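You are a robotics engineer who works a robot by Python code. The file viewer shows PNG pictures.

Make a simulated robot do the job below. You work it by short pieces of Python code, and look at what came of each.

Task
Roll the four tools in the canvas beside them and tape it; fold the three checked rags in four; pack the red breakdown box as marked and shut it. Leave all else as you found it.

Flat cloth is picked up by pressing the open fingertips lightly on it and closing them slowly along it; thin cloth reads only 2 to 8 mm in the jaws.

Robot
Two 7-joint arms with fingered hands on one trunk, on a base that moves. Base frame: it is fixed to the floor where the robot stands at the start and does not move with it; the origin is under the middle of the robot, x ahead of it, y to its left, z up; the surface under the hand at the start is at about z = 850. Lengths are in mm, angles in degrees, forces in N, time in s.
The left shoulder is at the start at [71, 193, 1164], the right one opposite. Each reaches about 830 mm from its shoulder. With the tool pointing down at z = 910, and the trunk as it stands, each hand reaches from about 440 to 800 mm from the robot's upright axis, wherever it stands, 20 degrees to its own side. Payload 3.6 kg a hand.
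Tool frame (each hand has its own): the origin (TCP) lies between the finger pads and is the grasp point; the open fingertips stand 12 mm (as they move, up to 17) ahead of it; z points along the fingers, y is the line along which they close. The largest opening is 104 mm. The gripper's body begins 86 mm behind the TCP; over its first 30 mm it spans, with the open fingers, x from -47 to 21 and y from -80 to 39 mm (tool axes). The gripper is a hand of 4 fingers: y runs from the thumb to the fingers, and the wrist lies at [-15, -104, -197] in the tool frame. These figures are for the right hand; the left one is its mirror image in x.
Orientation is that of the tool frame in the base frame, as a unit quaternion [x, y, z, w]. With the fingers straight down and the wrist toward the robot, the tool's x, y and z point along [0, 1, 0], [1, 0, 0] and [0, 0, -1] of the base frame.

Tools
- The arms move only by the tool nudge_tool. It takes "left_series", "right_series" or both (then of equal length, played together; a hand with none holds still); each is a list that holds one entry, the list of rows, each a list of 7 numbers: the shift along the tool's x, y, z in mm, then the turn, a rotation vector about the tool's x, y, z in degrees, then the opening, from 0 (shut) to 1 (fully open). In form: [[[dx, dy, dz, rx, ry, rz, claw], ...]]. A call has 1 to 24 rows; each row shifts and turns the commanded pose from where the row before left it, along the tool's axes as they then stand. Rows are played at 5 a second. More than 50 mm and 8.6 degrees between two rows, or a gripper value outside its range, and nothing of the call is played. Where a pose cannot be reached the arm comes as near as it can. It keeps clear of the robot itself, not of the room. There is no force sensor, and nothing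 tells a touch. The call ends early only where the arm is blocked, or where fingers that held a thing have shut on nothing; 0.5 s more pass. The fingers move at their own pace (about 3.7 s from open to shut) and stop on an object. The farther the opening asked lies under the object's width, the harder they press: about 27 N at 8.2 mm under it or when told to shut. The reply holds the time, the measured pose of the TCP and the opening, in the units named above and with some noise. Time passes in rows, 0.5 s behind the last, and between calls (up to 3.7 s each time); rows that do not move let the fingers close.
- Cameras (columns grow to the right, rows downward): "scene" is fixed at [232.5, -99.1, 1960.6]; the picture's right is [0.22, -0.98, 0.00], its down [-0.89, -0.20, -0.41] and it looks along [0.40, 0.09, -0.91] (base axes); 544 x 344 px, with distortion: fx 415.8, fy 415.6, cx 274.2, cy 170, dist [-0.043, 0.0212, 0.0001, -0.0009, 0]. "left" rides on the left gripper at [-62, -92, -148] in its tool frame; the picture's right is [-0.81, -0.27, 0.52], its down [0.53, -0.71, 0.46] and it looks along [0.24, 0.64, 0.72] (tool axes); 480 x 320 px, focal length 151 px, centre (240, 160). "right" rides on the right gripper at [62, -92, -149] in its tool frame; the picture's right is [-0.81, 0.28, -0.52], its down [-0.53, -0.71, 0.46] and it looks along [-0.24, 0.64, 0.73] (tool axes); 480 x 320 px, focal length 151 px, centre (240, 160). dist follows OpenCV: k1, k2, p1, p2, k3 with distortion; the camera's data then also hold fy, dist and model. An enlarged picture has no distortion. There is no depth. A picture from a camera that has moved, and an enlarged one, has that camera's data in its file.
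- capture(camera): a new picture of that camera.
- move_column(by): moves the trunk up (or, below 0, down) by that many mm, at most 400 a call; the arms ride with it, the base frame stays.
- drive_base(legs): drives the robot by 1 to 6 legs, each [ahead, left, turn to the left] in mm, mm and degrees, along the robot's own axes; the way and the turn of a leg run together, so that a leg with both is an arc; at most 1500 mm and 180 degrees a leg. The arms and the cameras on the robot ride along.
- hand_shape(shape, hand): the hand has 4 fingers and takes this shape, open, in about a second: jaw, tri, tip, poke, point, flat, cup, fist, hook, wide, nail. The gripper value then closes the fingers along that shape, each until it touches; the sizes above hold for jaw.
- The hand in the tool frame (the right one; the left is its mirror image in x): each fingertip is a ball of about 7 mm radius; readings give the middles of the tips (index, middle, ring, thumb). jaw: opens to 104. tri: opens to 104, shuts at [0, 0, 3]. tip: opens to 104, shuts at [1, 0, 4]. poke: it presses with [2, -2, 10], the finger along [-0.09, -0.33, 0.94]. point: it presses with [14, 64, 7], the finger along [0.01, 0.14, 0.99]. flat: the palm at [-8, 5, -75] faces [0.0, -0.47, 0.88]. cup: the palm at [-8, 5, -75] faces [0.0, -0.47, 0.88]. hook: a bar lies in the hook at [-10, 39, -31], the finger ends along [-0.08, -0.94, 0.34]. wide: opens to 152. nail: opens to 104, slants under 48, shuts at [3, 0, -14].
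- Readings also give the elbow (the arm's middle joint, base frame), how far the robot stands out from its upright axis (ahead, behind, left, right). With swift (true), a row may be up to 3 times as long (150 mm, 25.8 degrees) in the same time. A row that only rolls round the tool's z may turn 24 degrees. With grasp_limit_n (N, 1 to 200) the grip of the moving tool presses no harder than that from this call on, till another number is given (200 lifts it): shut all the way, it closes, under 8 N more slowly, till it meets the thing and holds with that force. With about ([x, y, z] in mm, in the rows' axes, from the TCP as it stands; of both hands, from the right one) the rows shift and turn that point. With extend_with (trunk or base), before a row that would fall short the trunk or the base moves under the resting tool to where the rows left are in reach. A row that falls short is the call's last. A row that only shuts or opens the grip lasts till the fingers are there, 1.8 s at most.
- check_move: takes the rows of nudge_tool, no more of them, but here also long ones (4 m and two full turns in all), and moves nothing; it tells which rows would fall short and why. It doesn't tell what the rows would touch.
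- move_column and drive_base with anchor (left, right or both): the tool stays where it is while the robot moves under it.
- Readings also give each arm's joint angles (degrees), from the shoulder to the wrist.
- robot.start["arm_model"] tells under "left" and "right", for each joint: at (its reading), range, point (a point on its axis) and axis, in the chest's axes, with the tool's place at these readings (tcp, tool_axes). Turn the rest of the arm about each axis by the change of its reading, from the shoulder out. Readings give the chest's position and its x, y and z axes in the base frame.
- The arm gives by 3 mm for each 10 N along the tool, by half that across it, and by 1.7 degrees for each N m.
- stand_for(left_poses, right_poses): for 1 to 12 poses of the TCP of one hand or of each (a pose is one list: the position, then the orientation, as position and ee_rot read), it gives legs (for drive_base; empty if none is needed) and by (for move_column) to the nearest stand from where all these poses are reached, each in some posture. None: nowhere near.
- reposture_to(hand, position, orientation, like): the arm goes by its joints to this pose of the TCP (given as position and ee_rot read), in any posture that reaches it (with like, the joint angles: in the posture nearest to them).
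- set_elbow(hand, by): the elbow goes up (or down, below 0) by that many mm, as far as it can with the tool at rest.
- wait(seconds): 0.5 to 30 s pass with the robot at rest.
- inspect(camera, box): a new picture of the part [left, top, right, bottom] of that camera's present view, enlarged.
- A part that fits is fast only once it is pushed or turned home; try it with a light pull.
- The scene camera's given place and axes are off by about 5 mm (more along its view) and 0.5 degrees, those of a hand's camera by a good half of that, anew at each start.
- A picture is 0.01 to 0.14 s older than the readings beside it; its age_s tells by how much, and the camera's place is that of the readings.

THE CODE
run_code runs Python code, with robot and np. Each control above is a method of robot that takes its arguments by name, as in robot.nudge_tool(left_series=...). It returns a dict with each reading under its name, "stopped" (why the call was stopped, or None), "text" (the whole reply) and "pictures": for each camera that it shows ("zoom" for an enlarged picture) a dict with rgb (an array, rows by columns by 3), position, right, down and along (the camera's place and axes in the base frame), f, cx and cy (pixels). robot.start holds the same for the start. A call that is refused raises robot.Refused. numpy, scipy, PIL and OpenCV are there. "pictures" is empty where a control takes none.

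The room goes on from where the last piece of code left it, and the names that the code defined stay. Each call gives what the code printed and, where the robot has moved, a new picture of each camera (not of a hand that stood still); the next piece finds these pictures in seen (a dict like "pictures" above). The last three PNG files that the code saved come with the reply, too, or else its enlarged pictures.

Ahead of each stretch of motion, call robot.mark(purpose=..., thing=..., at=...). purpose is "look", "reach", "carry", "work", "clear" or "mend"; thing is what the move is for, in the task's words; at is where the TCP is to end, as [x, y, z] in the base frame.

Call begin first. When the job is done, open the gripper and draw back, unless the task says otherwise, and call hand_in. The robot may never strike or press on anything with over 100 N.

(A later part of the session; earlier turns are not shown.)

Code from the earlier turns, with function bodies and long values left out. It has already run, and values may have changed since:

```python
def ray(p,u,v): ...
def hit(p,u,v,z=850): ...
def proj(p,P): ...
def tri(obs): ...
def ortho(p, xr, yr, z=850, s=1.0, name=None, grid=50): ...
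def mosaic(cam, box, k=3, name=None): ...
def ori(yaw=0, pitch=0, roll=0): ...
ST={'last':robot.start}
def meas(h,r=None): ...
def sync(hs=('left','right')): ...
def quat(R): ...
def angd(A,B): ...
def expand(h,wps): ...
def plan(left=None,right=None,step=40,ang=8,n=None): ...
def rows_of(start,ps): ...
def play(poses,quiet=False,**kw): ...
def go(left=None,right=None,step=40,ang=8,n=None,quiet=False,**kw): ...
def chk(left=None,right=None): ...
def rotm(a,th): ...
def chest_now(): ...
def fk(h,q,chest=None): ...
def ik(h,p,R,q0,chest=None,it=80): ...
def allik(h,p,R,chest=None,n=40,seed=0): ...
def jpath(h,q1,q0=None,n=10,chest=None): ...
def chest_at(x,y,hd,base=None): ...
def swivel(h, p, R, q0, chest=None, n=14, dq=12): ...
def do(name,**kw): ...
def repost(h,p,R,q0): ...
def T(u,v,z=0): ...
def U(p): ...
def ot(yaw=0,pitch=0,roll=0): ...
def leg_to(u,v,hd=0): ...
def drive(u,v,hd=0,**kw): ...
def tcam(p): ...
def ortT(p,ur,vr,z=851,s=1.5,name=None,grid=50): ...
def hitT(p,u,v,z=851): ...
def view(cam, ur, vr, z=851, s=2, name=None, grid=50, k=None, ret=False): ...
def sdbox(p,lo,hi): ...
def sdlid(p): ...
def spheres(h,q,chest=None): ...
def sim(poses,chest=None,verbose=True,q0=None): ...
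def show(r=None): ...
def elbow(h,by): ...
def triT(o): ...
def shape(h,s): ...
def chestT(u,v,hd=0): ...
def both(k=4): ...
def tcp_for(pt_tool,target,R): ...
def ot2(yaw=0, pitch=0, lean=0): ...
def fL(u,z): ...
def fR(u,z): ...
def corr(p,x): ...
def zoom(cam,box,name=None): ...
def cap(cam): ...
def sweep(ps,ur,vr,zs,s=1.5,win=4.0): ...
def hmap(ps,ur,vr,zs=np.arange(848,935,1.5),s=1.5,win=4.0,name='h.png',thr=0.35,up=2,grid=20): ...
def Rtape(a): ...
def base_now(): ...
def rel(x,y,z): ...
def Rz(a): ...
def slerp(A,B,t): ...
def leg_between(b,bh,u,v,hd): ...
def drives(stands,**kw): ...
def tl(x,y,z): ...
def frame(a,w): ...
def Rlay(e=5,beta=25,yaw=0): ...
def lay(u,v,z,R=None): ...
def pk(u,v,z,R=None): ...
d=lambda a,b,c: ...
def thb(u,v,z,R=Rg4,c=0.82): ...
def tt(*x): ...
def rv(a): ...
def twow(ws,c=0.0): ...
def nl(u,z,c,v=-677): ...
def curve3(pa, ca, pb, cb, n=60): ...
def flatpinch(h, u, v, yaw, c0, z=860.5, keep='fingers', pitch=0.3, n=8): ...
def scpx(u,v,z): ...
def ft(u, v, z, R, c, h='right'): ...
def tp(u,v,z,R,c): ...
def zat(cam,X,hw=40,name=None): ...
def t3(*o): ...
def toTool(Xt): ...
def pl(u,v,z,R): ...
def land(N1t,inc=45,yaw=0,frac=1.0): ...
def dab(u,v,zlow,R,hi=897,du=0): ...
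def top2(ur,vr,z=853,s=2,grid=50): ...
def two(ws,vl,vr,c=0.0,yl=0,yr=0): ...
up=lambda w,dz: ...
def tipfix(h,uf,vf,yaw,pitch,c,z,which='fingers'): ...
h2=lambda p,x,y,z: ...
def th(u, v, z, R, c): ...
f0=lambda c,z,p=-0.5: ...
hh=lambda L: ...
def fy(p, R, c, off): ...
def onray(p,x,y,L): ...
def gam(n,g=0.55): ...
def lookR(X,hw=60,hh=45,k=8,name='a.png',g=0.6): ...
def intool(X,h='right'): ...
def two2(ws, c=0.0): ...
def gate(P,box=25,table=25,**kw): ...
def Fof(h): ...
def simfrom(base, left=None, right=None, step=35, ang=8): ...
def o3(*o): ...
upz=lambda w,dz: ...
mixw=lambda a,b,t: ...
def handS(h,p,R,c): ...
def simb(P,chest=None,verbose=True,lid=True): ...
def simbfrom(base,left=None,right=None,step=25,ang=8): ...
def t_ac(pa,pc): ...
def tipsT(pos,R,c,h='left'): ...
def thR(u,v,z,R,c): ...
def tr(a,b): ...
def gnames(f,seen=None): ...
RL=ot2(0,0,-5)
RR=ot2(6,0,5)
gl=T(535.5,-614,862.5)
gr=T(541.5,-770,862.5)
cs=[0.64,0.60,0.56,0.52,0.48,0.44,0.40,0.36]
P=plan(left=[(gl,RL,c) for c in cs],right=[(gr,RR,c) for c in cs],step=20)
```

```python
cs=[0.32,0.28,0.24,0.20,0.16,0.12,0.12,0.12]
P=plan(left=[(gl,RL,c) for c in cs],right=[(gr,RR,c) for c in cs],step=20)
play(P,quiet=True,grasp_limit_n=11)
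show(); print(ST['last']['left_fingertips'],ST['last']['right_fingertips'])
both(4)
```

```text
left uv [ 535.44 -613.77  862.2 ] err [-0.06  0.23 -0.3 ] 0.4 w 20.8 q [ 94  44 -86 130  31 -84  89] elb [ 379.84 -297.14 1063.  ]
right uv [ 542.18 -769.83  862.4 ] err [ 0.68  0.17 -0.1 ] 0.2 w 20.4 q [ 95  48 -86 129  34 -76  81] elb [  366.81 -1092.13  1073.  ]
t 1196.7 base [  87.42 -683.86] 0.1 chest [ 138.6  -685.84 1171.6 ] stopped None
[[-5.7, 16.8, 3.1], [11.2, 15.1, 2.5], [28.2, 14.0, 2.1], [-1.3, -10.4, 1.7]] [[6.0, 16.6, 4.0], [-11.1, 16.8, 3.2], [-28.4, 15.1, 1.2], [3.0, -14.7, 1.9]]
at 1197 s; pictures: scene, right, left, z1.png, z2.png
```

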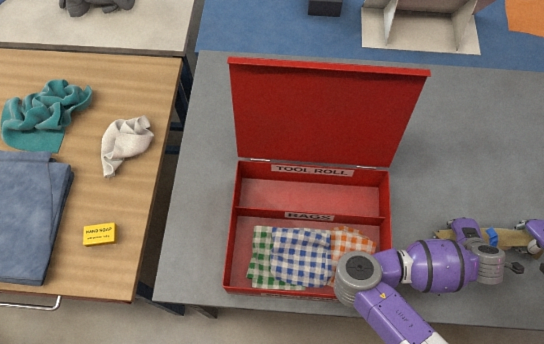

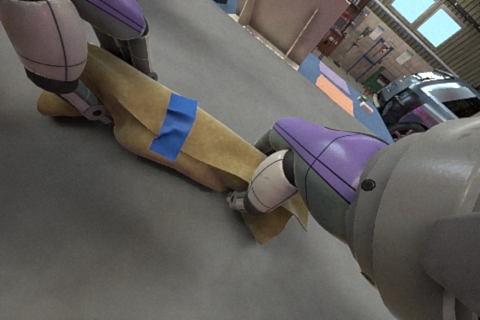

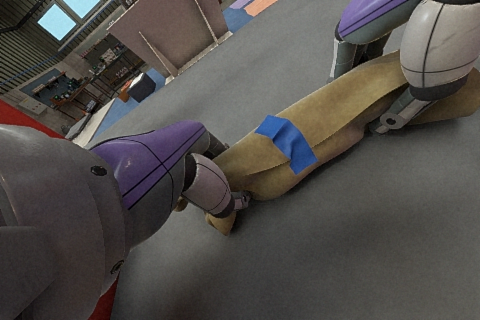

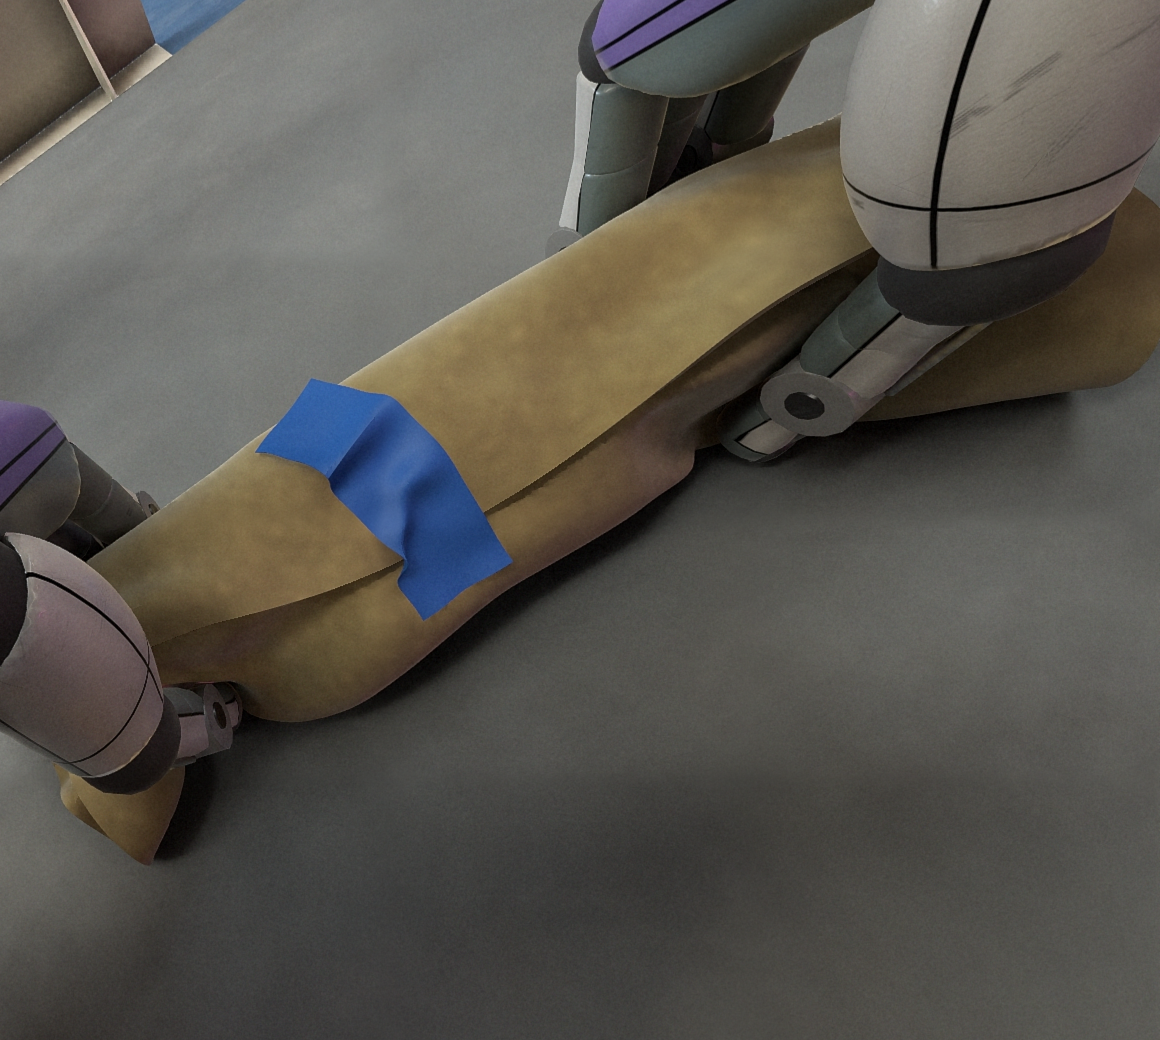

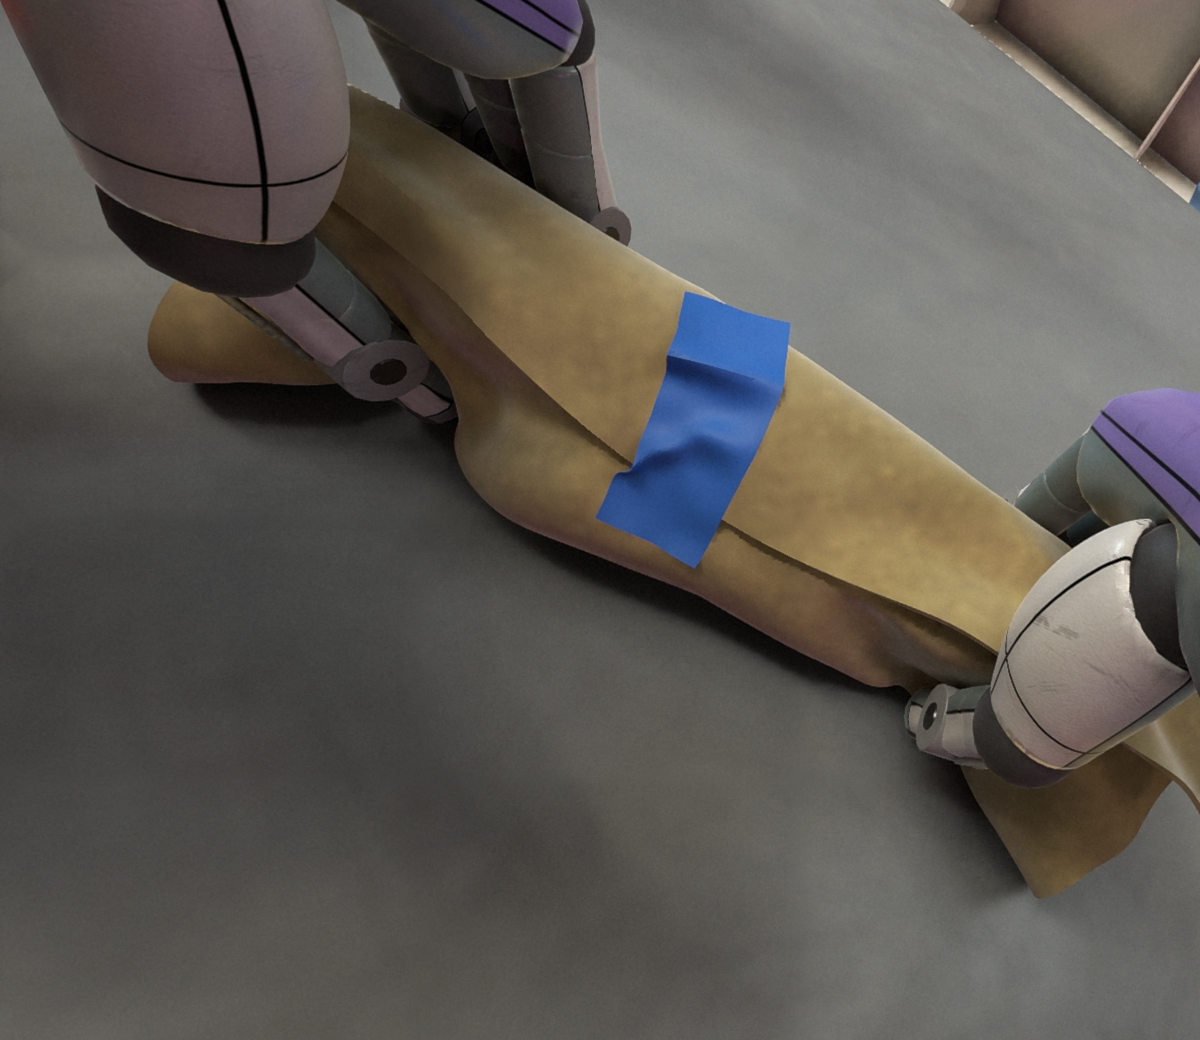

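```python
robot.mark(purpose="carry",thing="tool roll",at=[float(x) for x in T(620,-284,880)])
zs=[2,4,7,10,13,16,19,22,26,30]
P=plan(left=[(gl+[0,0,z],RL,0.0) for z in zs],right=[(gr+[0,0,z],RR,0.0) for z in zs],step=20)
play(P,quiet=True,grasp_limit_n=13)
show(); print(ST['last']['left_fingertips'],ST['last']['right_fingertips'])
both(4)
```

```text
left uv [ 535.24 -614.45  892.6 ] err [-0.26 -0.45  0.1 ] 0.2 w 8.4 q [ 98  44 -84 132  37 -87  88] elb [ 385.92 -297.05 1080.  ]
right uv [ 542.62 -769.59  892.3 ] err [ 1.12  0.41 -0.2 ] 0.2 w 17.0 q [ 98  49 -84 131  39 -79  80] elb [  370.62 -1093.72  1086.  ]
t 1199.1 base [  87.42 -683.86] 0.1 chest [ 138.8  -685.87 1171.6 ] stopped None
[[-4.7, 12.1, 3.8], [11.1, 4.1, 3.9], [28.3, 4.4, 0.6], [-1.7, -7.2, 1.6]] [[6.0, 16.6, 4.0], [-10.7, 15.4, 2.9], [-28.3, 13.1, -0.3], [3.0, -13.1, 2.2]]
at 1202 s; pictures: scene, right, left, z1.png, z2.png
```

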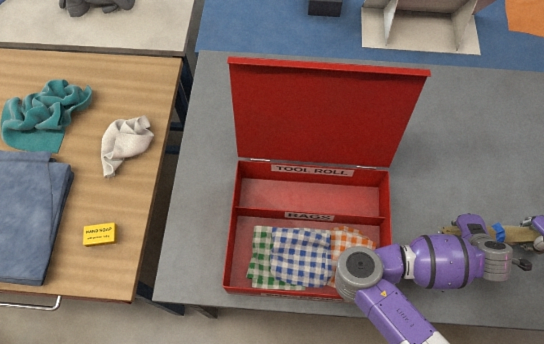

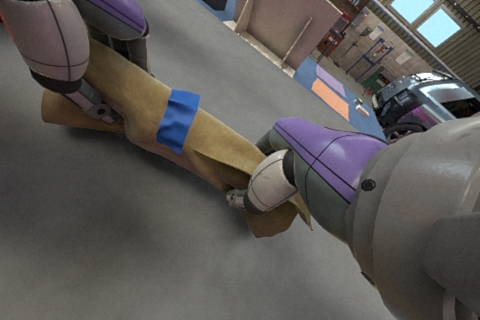

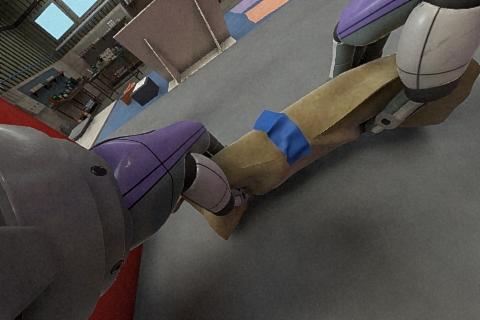

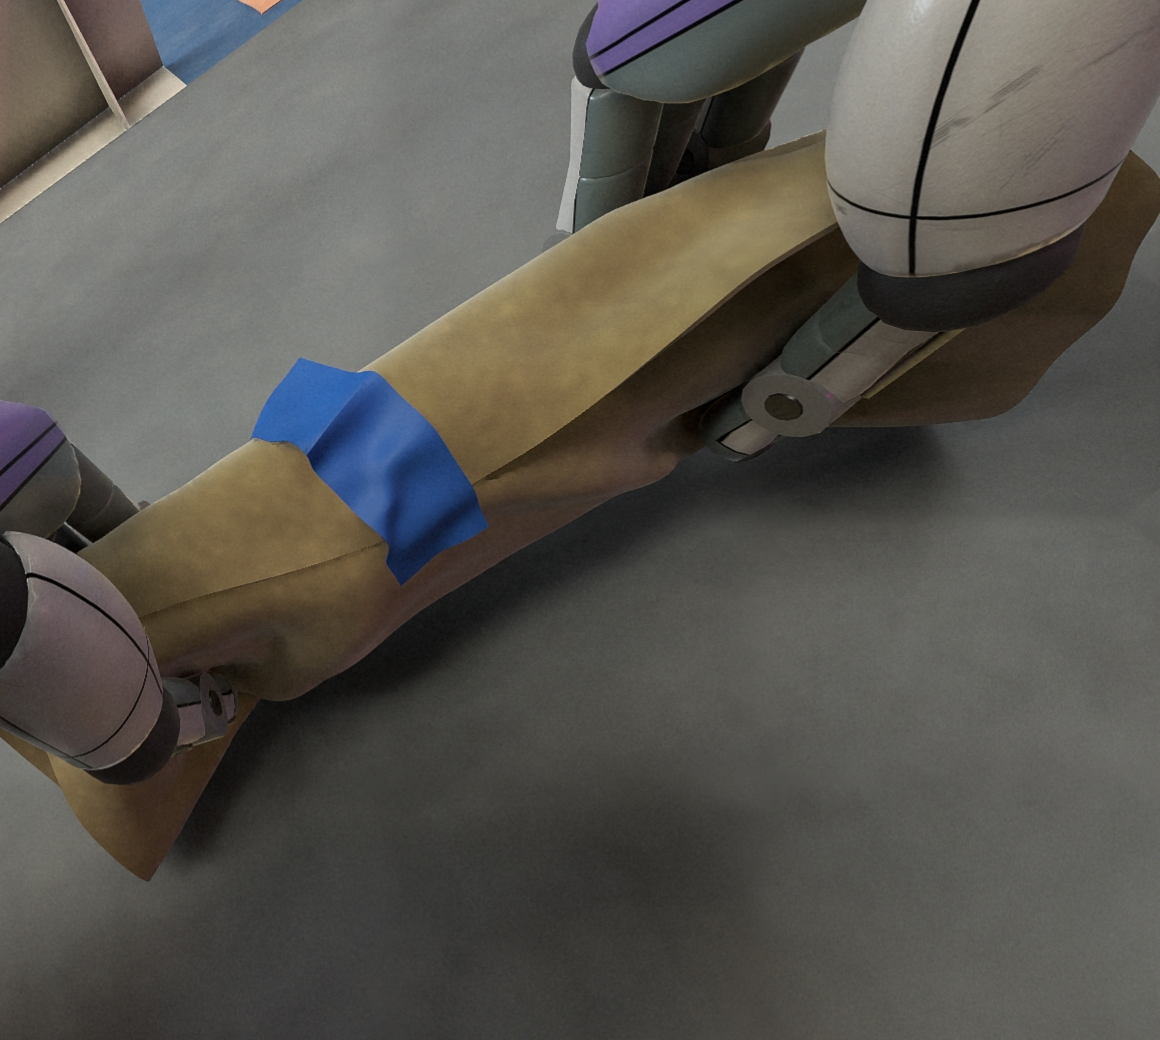

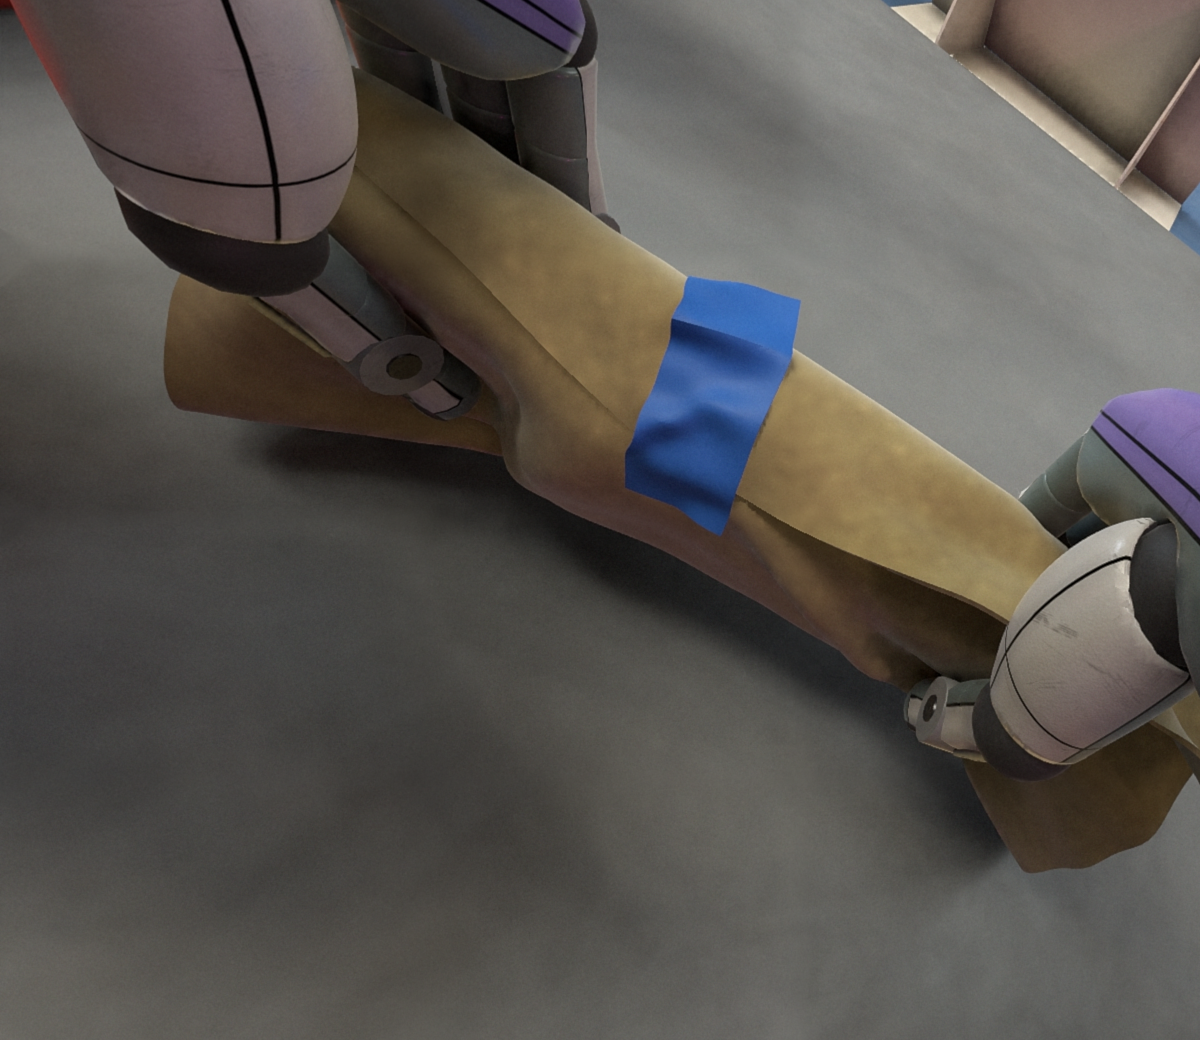

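```python
zs=[34,39,45,52,60,69,79,90]
P=plan(left=[(gl+[0,0,z],RL,0.0) for z in zs],right=[(gr+[0,0,z],RR,0.0) for z in zs],step=20)
play(P,quiet=True,grasp_limit_n=14)
show(); print(ST['last']['left_fingertips'],ST['last']['right_fingertips'])
both(4)
r=robot.inspect(camera="scene",box=[430,190,544,275])
```

```text
left uv [ 535.2  -614.03  952.2 ] err [-0.3  -0.03 -0.3 ] 0.3 w 5.9 q [105  44 -79 134  48 -92  87] elb [ 395.96 -297.56 1111.  ]
right uv [ 541.8  -769.67  952.1 ] err [ 0.3   0.33 -0.4 ] 0.2 w 16.8 q [106  49 -79 133  50 -84  79] elb [  378.68 -1093.93  1116.  ]
t 1203.7 base [  87.42 -683.86] 0.1 chest [ 139.  -685.9 1171. ] stopped None
[[-4.5, 10.9, 3.6], [10.9, 3.4, 3.1], [26.6, 3.2, 0.6], [-1.7, -7.2, 1.6]] [[6.0, 16.6, 4.0], [-10.7, 15.4, 2.9], [-28.3, 13.1, -0.3], [3.0, -13.1, 2.2]]
at 1215 s; pictures: scene, right, left, z1.png, z2.png
```

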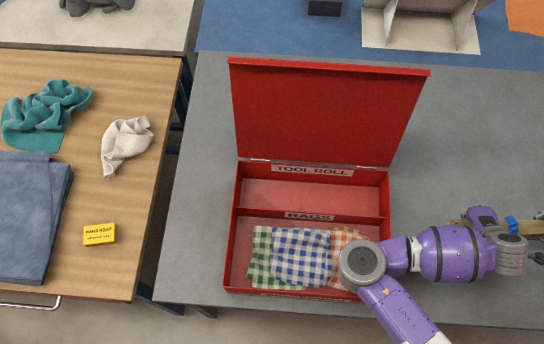

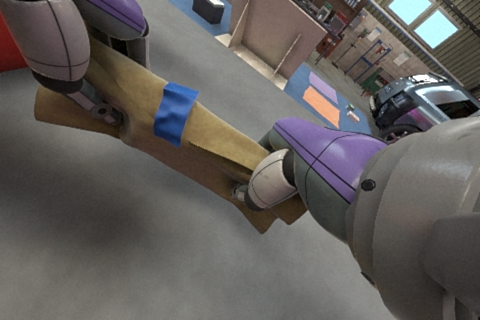

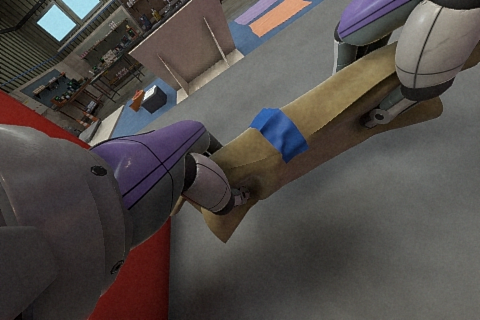

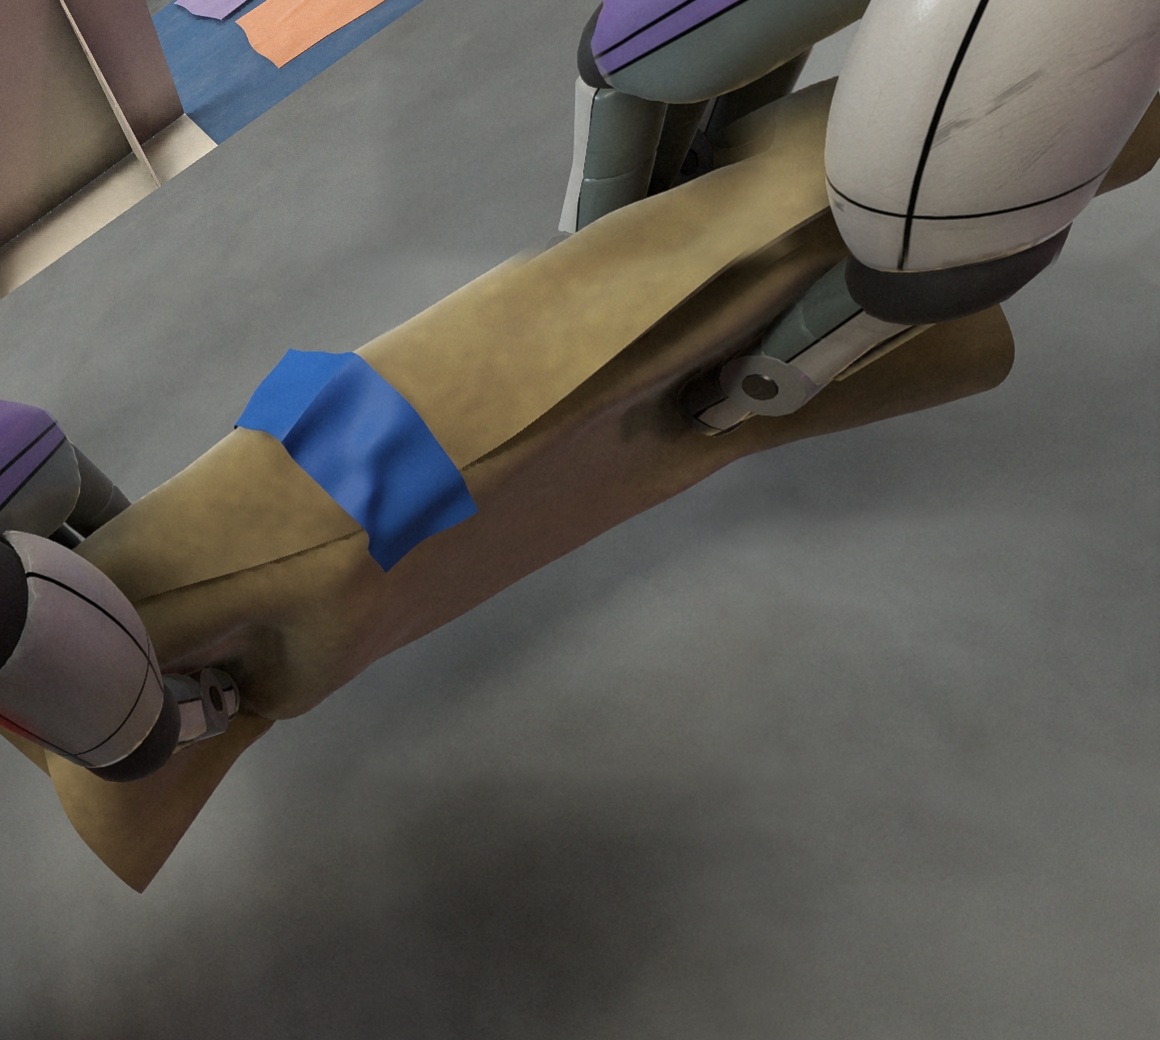

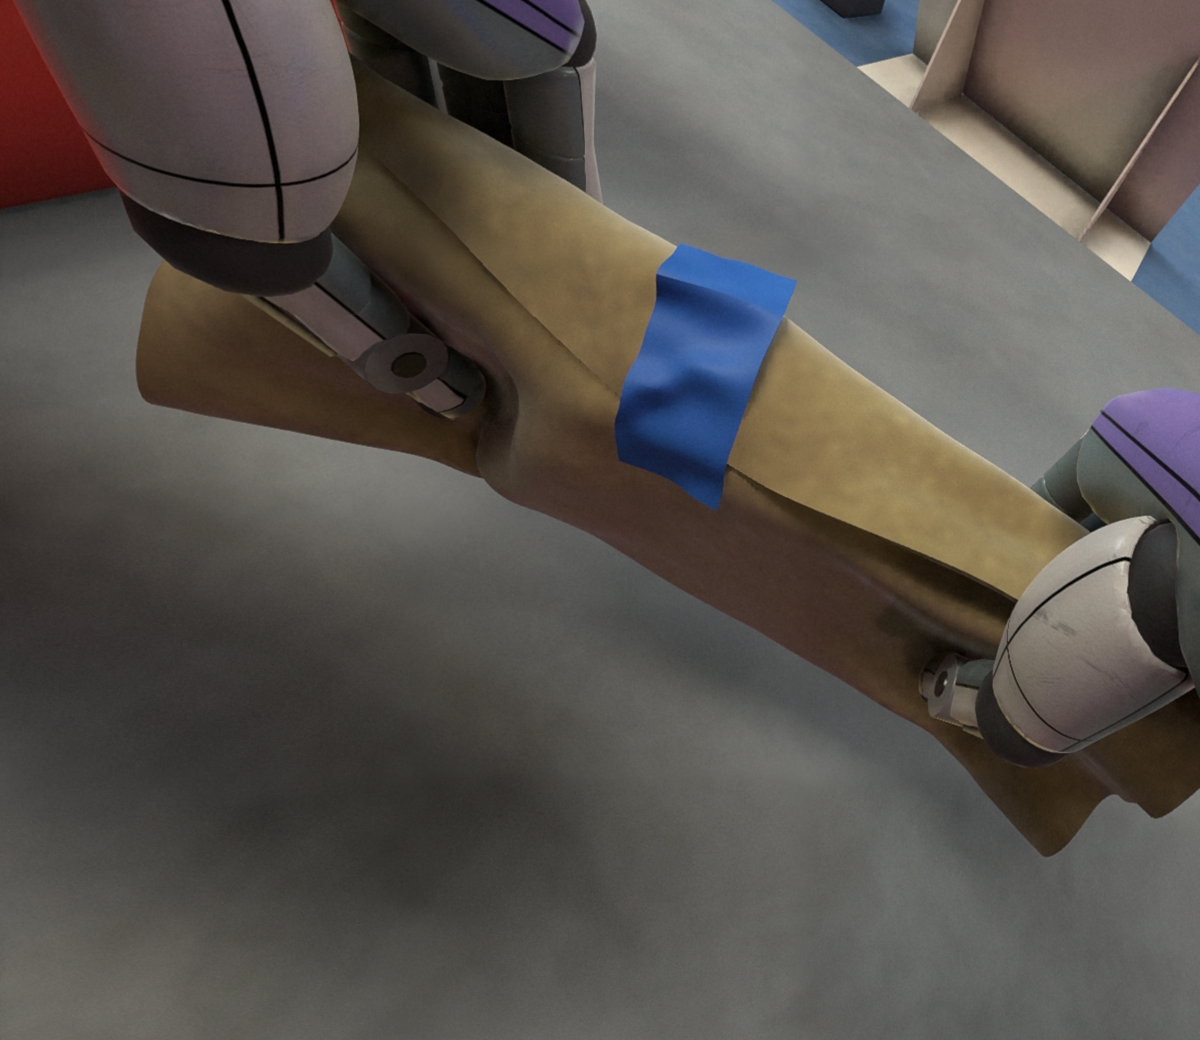

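```python
c=robot.capture(camera="right")
print({k:c[k] for k in c if 'width' in k or 'fingertips' in k or k=='clock'})
r=robot.inspect(camera="scene",box=[430,190,544,275])
r=robot.inspect(camera="right",box=[0,60,320,273])
r=robot.inspect(camera="left",box=[160,50,480,263])
```

```text
{}
at 1219 s; pictures: 6104_zoom.png, 6105_zoom.png, 6106_zoom.png
```

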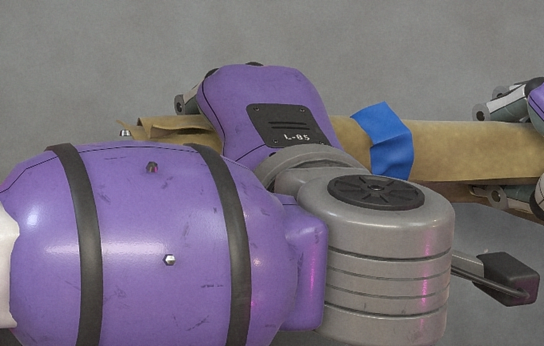

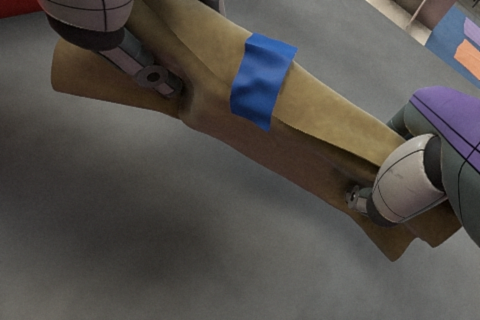

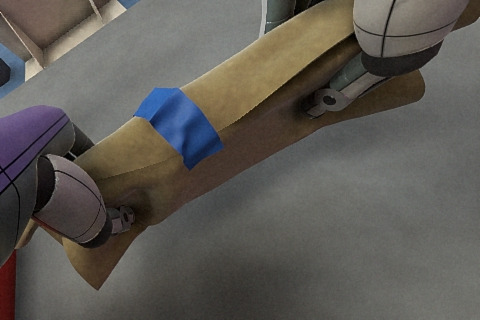

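```python
RL2=ot2(-2.2,0,-5); RR2=ot2(3.8,0,5)
Lw=[(T(536,-614,965),RL,0),(T(540,-614,1000),ot2(-1,0,-5),0),(T(545,-614,1040),RL2,0),(T(547,-614,1052),RL2,0)]
Rw=[(T(541.5,-770,965),RR,0),(T(543,-770,1000),ot2(5,0,5),0),(T(545,-770,1040),RR2,0),(T(547,-770,1052),RR2,0)]
P=plan(left=Lw,right=Rw,step=14)
if simb(P): play(P,quiet=True,grasp_limit_n=18)
show()
wl,wr=ST['last']['left_gripper_width'],ST['last']['right_gripper_width']
print(wl,wr)
r=robot.inspect(camera="right",box=[0,60,320,273])
r=robot.inspect(camera="left",box=[160,50,480,263])
```

```text
left rows 8 fail None {} q [117.  42. -69. 129.  65. -96.  80.] elb [ 406. -303. 1163.]
right rows 8 fail None {} q [118.  46. -70. 130.  66. -93.  77.] elb [  394. -1083.  1168.]
arm-arm 28 OK
left uv [ 546.56 -613.83 1052.8 ] err [-0.44  0.17  0.8 ] 0.3 w 3.8 q [116  42 -69 129  64 -96  80] elb [ 405.25 -303.01 1163.  ]
right uv [ 547.88 -769.58 1052.1 ] err [0.88 0.42 0.1 ] 0.2 w 8.2 q [118  46 -70 129  66 -93  77] elb [  394.61 -1082.18  1168.  ]
t 1221.3 base [  87.42 -683.86] 0.1 chest [ 138.7  -685.85 1172.2 ] stopped None
3.8 8.2
at 1222 s; pictures: scene, right, left, 6108_zoom.png, 6109_zoom.png
```

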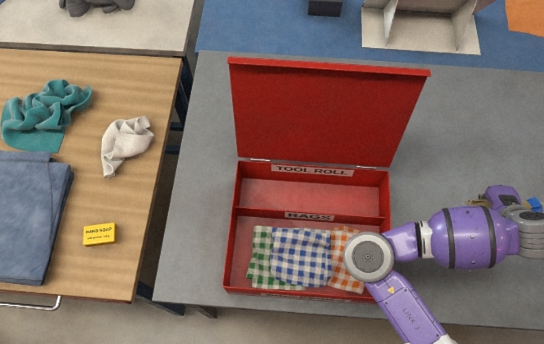

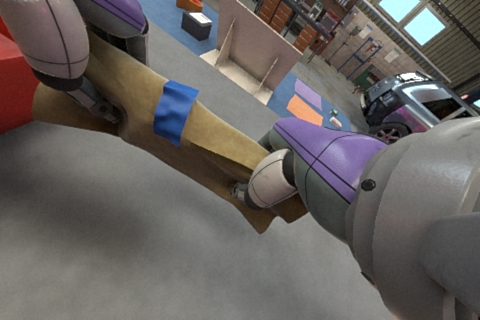

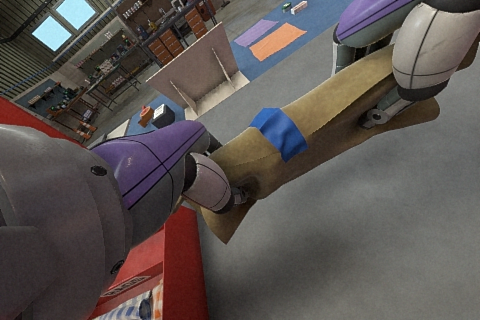

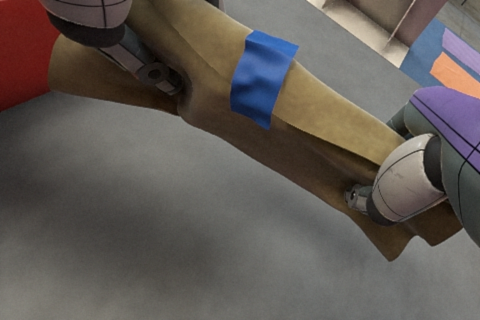

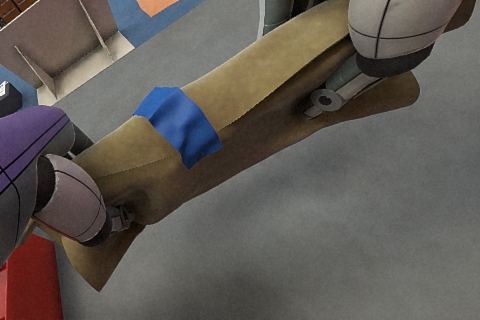

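```python
pr_=robot.inspect(camera="right",box=[0,60,320,273])['pictures']['zoom']
pl_=robot.inspect(camera="left",box=[160,50,480,263])['pictures']['zoom']
A1=triT([(pr_,52,88),(pl_,100,291)]); A2=triT([(pr_,395,261),(pl_,416,100)])
print(A1,A2)
print(triT([(pr_,270,130),(pl_,222,147)]),triT([(pr_,232,112),(pl_,188,168)]),triT([(pr_,298,47),(pl_,155,87)]))
if min(A1[0][2],A2[0][2])>995:
    drive(87,-203,0)
r=robot.inspect(camera="scene",box=[220,130,410,300])
```

```text
(array([ 504.04, -570.84, 1038.9 ]), array([1.9, 1.9])) (array([ 523.58, -829.4 , 1025.06]), array([2.7, 2.7]))
(array([ 528.49, -694.45, 1088.42]), array([1.8, 1.8])) (array([ 527.47, -671.7 , 1086.9 ]), array([0.7, 0.7])) (array([ 570.44, -680.86, 1117.98]), array([0.8, 0.8]))
leg [ -0.   480.86  -0.1 ]
left uv [ 548.38 -134.31 1052.7 ] err [0. 0. 0.] 0.0 w 3.6 q [116  42 -69 129  64 -96  80] elb [ 408.2   177.96 1163.  ]
right uv [ 549.   -290.06 1051.7 ] err [0. 0. 0.] 0.0 w 6.9 q [118  45 -70 129  66 -93  77] elb [ 393.61 -600.61 1168.  ]
t 1231.6 base [  87.41 -202.45] -0.3 chest [ 140.09 -204.55 1172.2 ] stopped None
base uv [  87.41 -202.45    0.  ] -0.29999999999999893
at 1232 s; pictures: scene, right, left, 6111_zoom.png, 6112_zoom.png, 6114_zoom.png
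```

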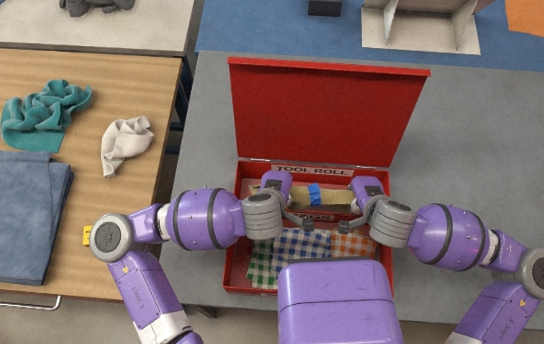

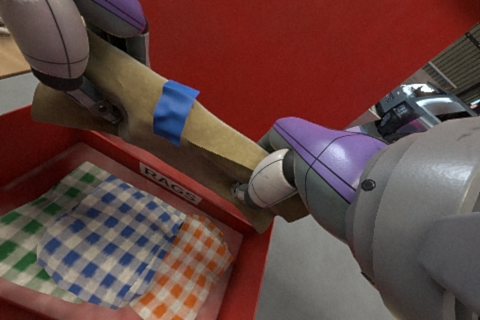

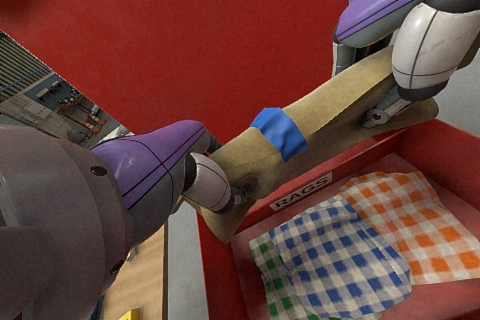

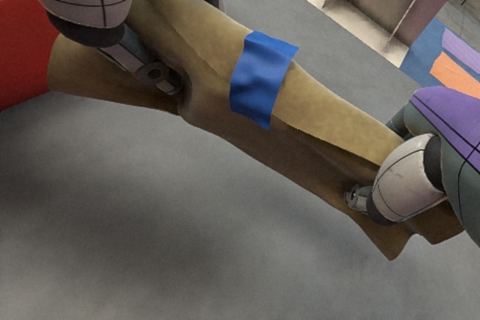

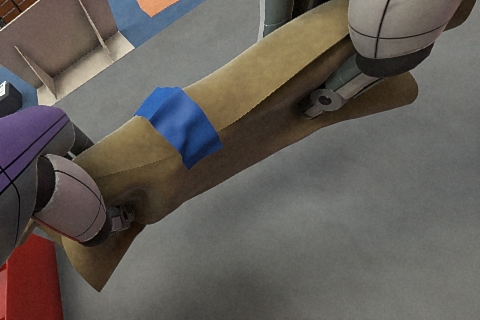

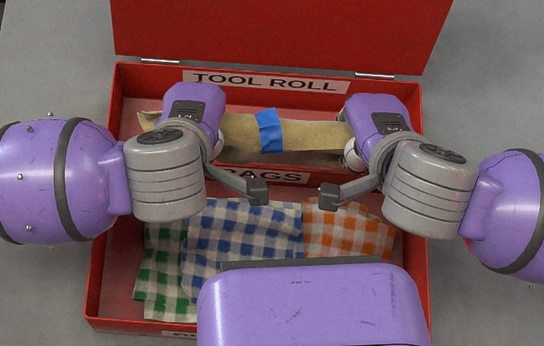

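```python
pr_=robot.inspect(camera="right",box=[125,150,215,210])['pictures']['zoom']
pl_=robot.inspect(camera="left",box=[255,160,345,220])['pictures']['zoom']
ps_=robot.inspect(camera="scene",box=[260,155,370,225])['pictures']['zoom']
```

```text
at 1237 s; pictures: 6116_zoom.png, 6117_zoom.png, 6118_zoom.png
```

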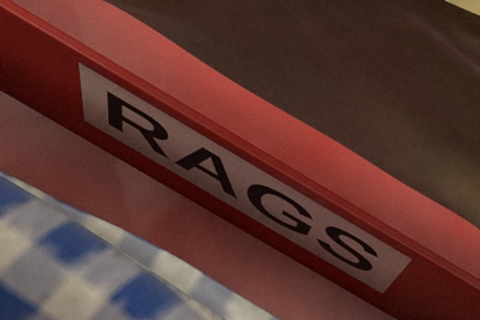

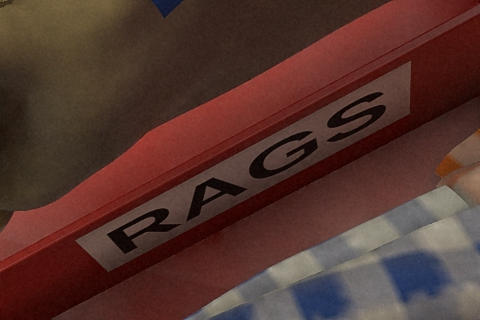

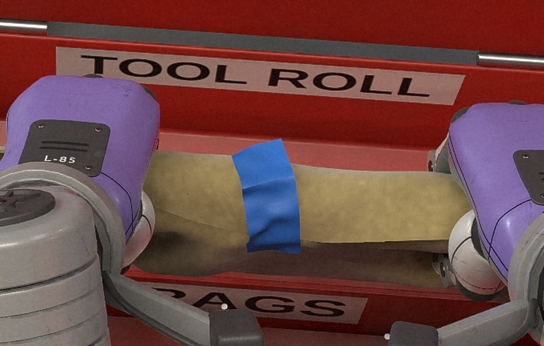

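```python
for a_,b_ in [((79,63),(76,240)),((85,120),(108,272)),((411,260),(411,61)),((384,293),(410,113))]:
    print(triT([(pr_,*a_),(pl_,*b_)]))
print(triT([(pr_,411,260),(ps_,367,297)]),triT([(pl_,411,61),(ps_,367,297)]))
RL3=ot2(-2.4,0,-5); RR3=ot2(3.6,0,5)
def pair(u,z,c=0.0,A=None,B=None): return (T(u,-134,z),RL3 if A is None else A,c),(T(u,-290,z),RR3 if B is None else B,c)
def pl2(ws,**k): return plan(left=[w[0] for w in ws],right=[w[1] for w in ws],**k)
for uu in (622,626):
    P=pl2([pair(585,1045),pair(uu-4,1020),pair(uu,985),pair(uu,930),pair(uu,895),pair(uu,890,0.05),pair(uu,890,0.25)],step=16)
    print(uu,simb(P))
```

```text
(array([ 566.49, -136.94,  924.18]), array([1.8, 1.8]))
(array([ 567.19, -136.14,  877.94]), array([2.1, 2.1]))
(array([ 564.93, -265.02,  924.57]), array([1.9, 1.9]))
(array([ 565.68, -265.52,  879.36]), array([2.2, 2.2]))
(array([ 566.34, -264.83,  925.35]), array([0.4, 0.4])) (array([ 565.67, -265.34,  921.68]), array([1.6, 1.6]))
left rows 18 fail None {'rear': (8, 'pip', 17), 'left': (58, 'forearm', 17), 'div': (8, 'thb', 17), 'lid': (22, 'pip', 12)} q [ 99.  40. -81. 113.  41. -76.  75.] elb [ 403.  167. 1082.]
right rows 18 fail None {'rear': (8, 'pip', 17), 'right': (52, 'body', 16), 'div': (8, 'thb', 17), 'lid': (21, 'pip', 12)} q [100.  43. -82. 114.  43. -73.  72.] elb [ 393. -589. 1087.]
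arm-arm 28 OK
622 True
left rows 18 fail None {'rear': (4, 'pip', 17), 'left': (58, 'forearm', 17), 'div': (12, 'thb', 17), 'lid': (18, 'pip', 12)} q [ 99.  40. -81. 113.  41. -75.  74.] elb [ 404.  166. 1082.]
right rows 18 fail None {'rear': (4, 'pip', 17), 'right': (52, 'body', 16), 'div': (12, 'thb', 17), 'lid': (17, 'pip', 12)} q [100.  42. -82. 113.  43. -73.  72.] elb [ 394. -587. 1087.]
arm-arm 28 OK
626 True
at 1237 s; pictures: none, as the robot has not moved
```

```python
robot.mark(purpose="carry",thing="tool roll",at=[float(x) for x in T(620,-290,882)])
P=pl2([pair(585,1045),pair(616,1020),pair(622,985),pair(622,940),pair(621,905),pair(620,892)],step=14)
if simb(P): play(P,quiet=True)
show()
r=robot.inspect(camera="right",box=[0,60,320,273])
r=robot.inspect(camera="left",box=[160,50,480,263])
r=robot.inspect(camera="scene",box=[220,140,410,260])
```

```text
left rows 17 fail None {'rear': (17, 'pip', 13), 'left': (59, 'forearm', 16), 'div': (13, 'thb', 16), 'lid': (22, 'pip', 12)} q [ 99.  41. -81. 114.  41. -76.  75.] elb [ 402.  168. 1083.]
right rows 17 fail None {'rear': (16, 'pip', 13), 'right': (53, 'body', 16), 'div': (13, 'thb', 16), 'lid': (21, 'pip', 13)} q [100.  43. -82. 114.  43. -73.  73.] elb [ 392. -590. 1088.]
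arm-arm 28 OK
left uv [ 619.8  -132.88  892.  ] err [-0.2   1.12  0.  ] 0.2 w 3.8 q [ 99  41 -81 114  41 -76  75] elb [ 400.92  169.96 1082.  ]
right uv [ 619.63 -288.5   891.8 ] err [-0.37  1.5  -0.2 ] 0.2 w 6.7 q [100  43 -82 114  43 -74  72] elb [ 392.59 -587.31 1087.  ]
t 1241.1 base [  87.45 -202.15] -0.3 chest [ 140.02 -203.63 1172.7 ] stopped None
at 1242 s; pictures: scene, right, left, 6120_zoom.png, 6121_zoom.png, 6122_zoom.png
```

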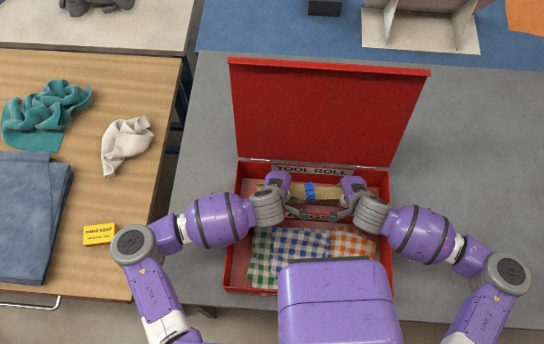

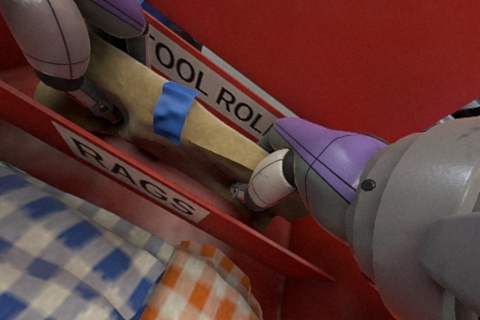

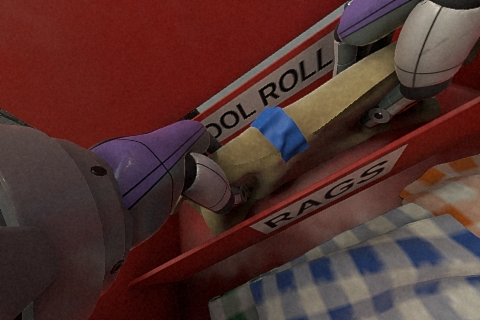

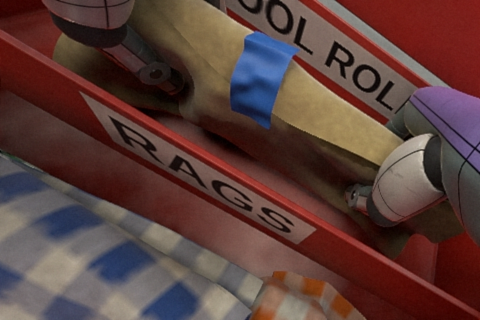

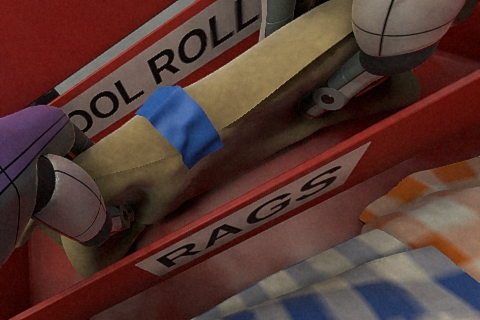

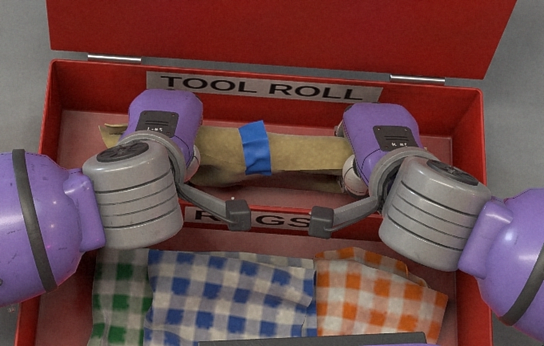

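```python
pr_=robot.inspect(camera="right",box=[140,30,290,140])['pictures']['zoom']
pl_=robot.inspect(camera="left",box=[190,30,350,150])['pictures']['zoom']
mosaic('right',[30,70,270,230],k=4,name='a.png'); gam('a.png',0.6)
from PIL import Image
Image.fromarray(pr_['rgb']).resize((pr_['rgb'].shape[1]*2,pr_['rgb'].shape[0]*2)).save('b.png'); Image.fromarray(pl_['rgb']).resize((pl_['rgb'].shape[1]*2,pl_['rgb'].shape[0]*2)).save('c.png'); gam('c.png',0.7)
```

```text
at 1249 s; pictures: a.png, b.png, c.png
```

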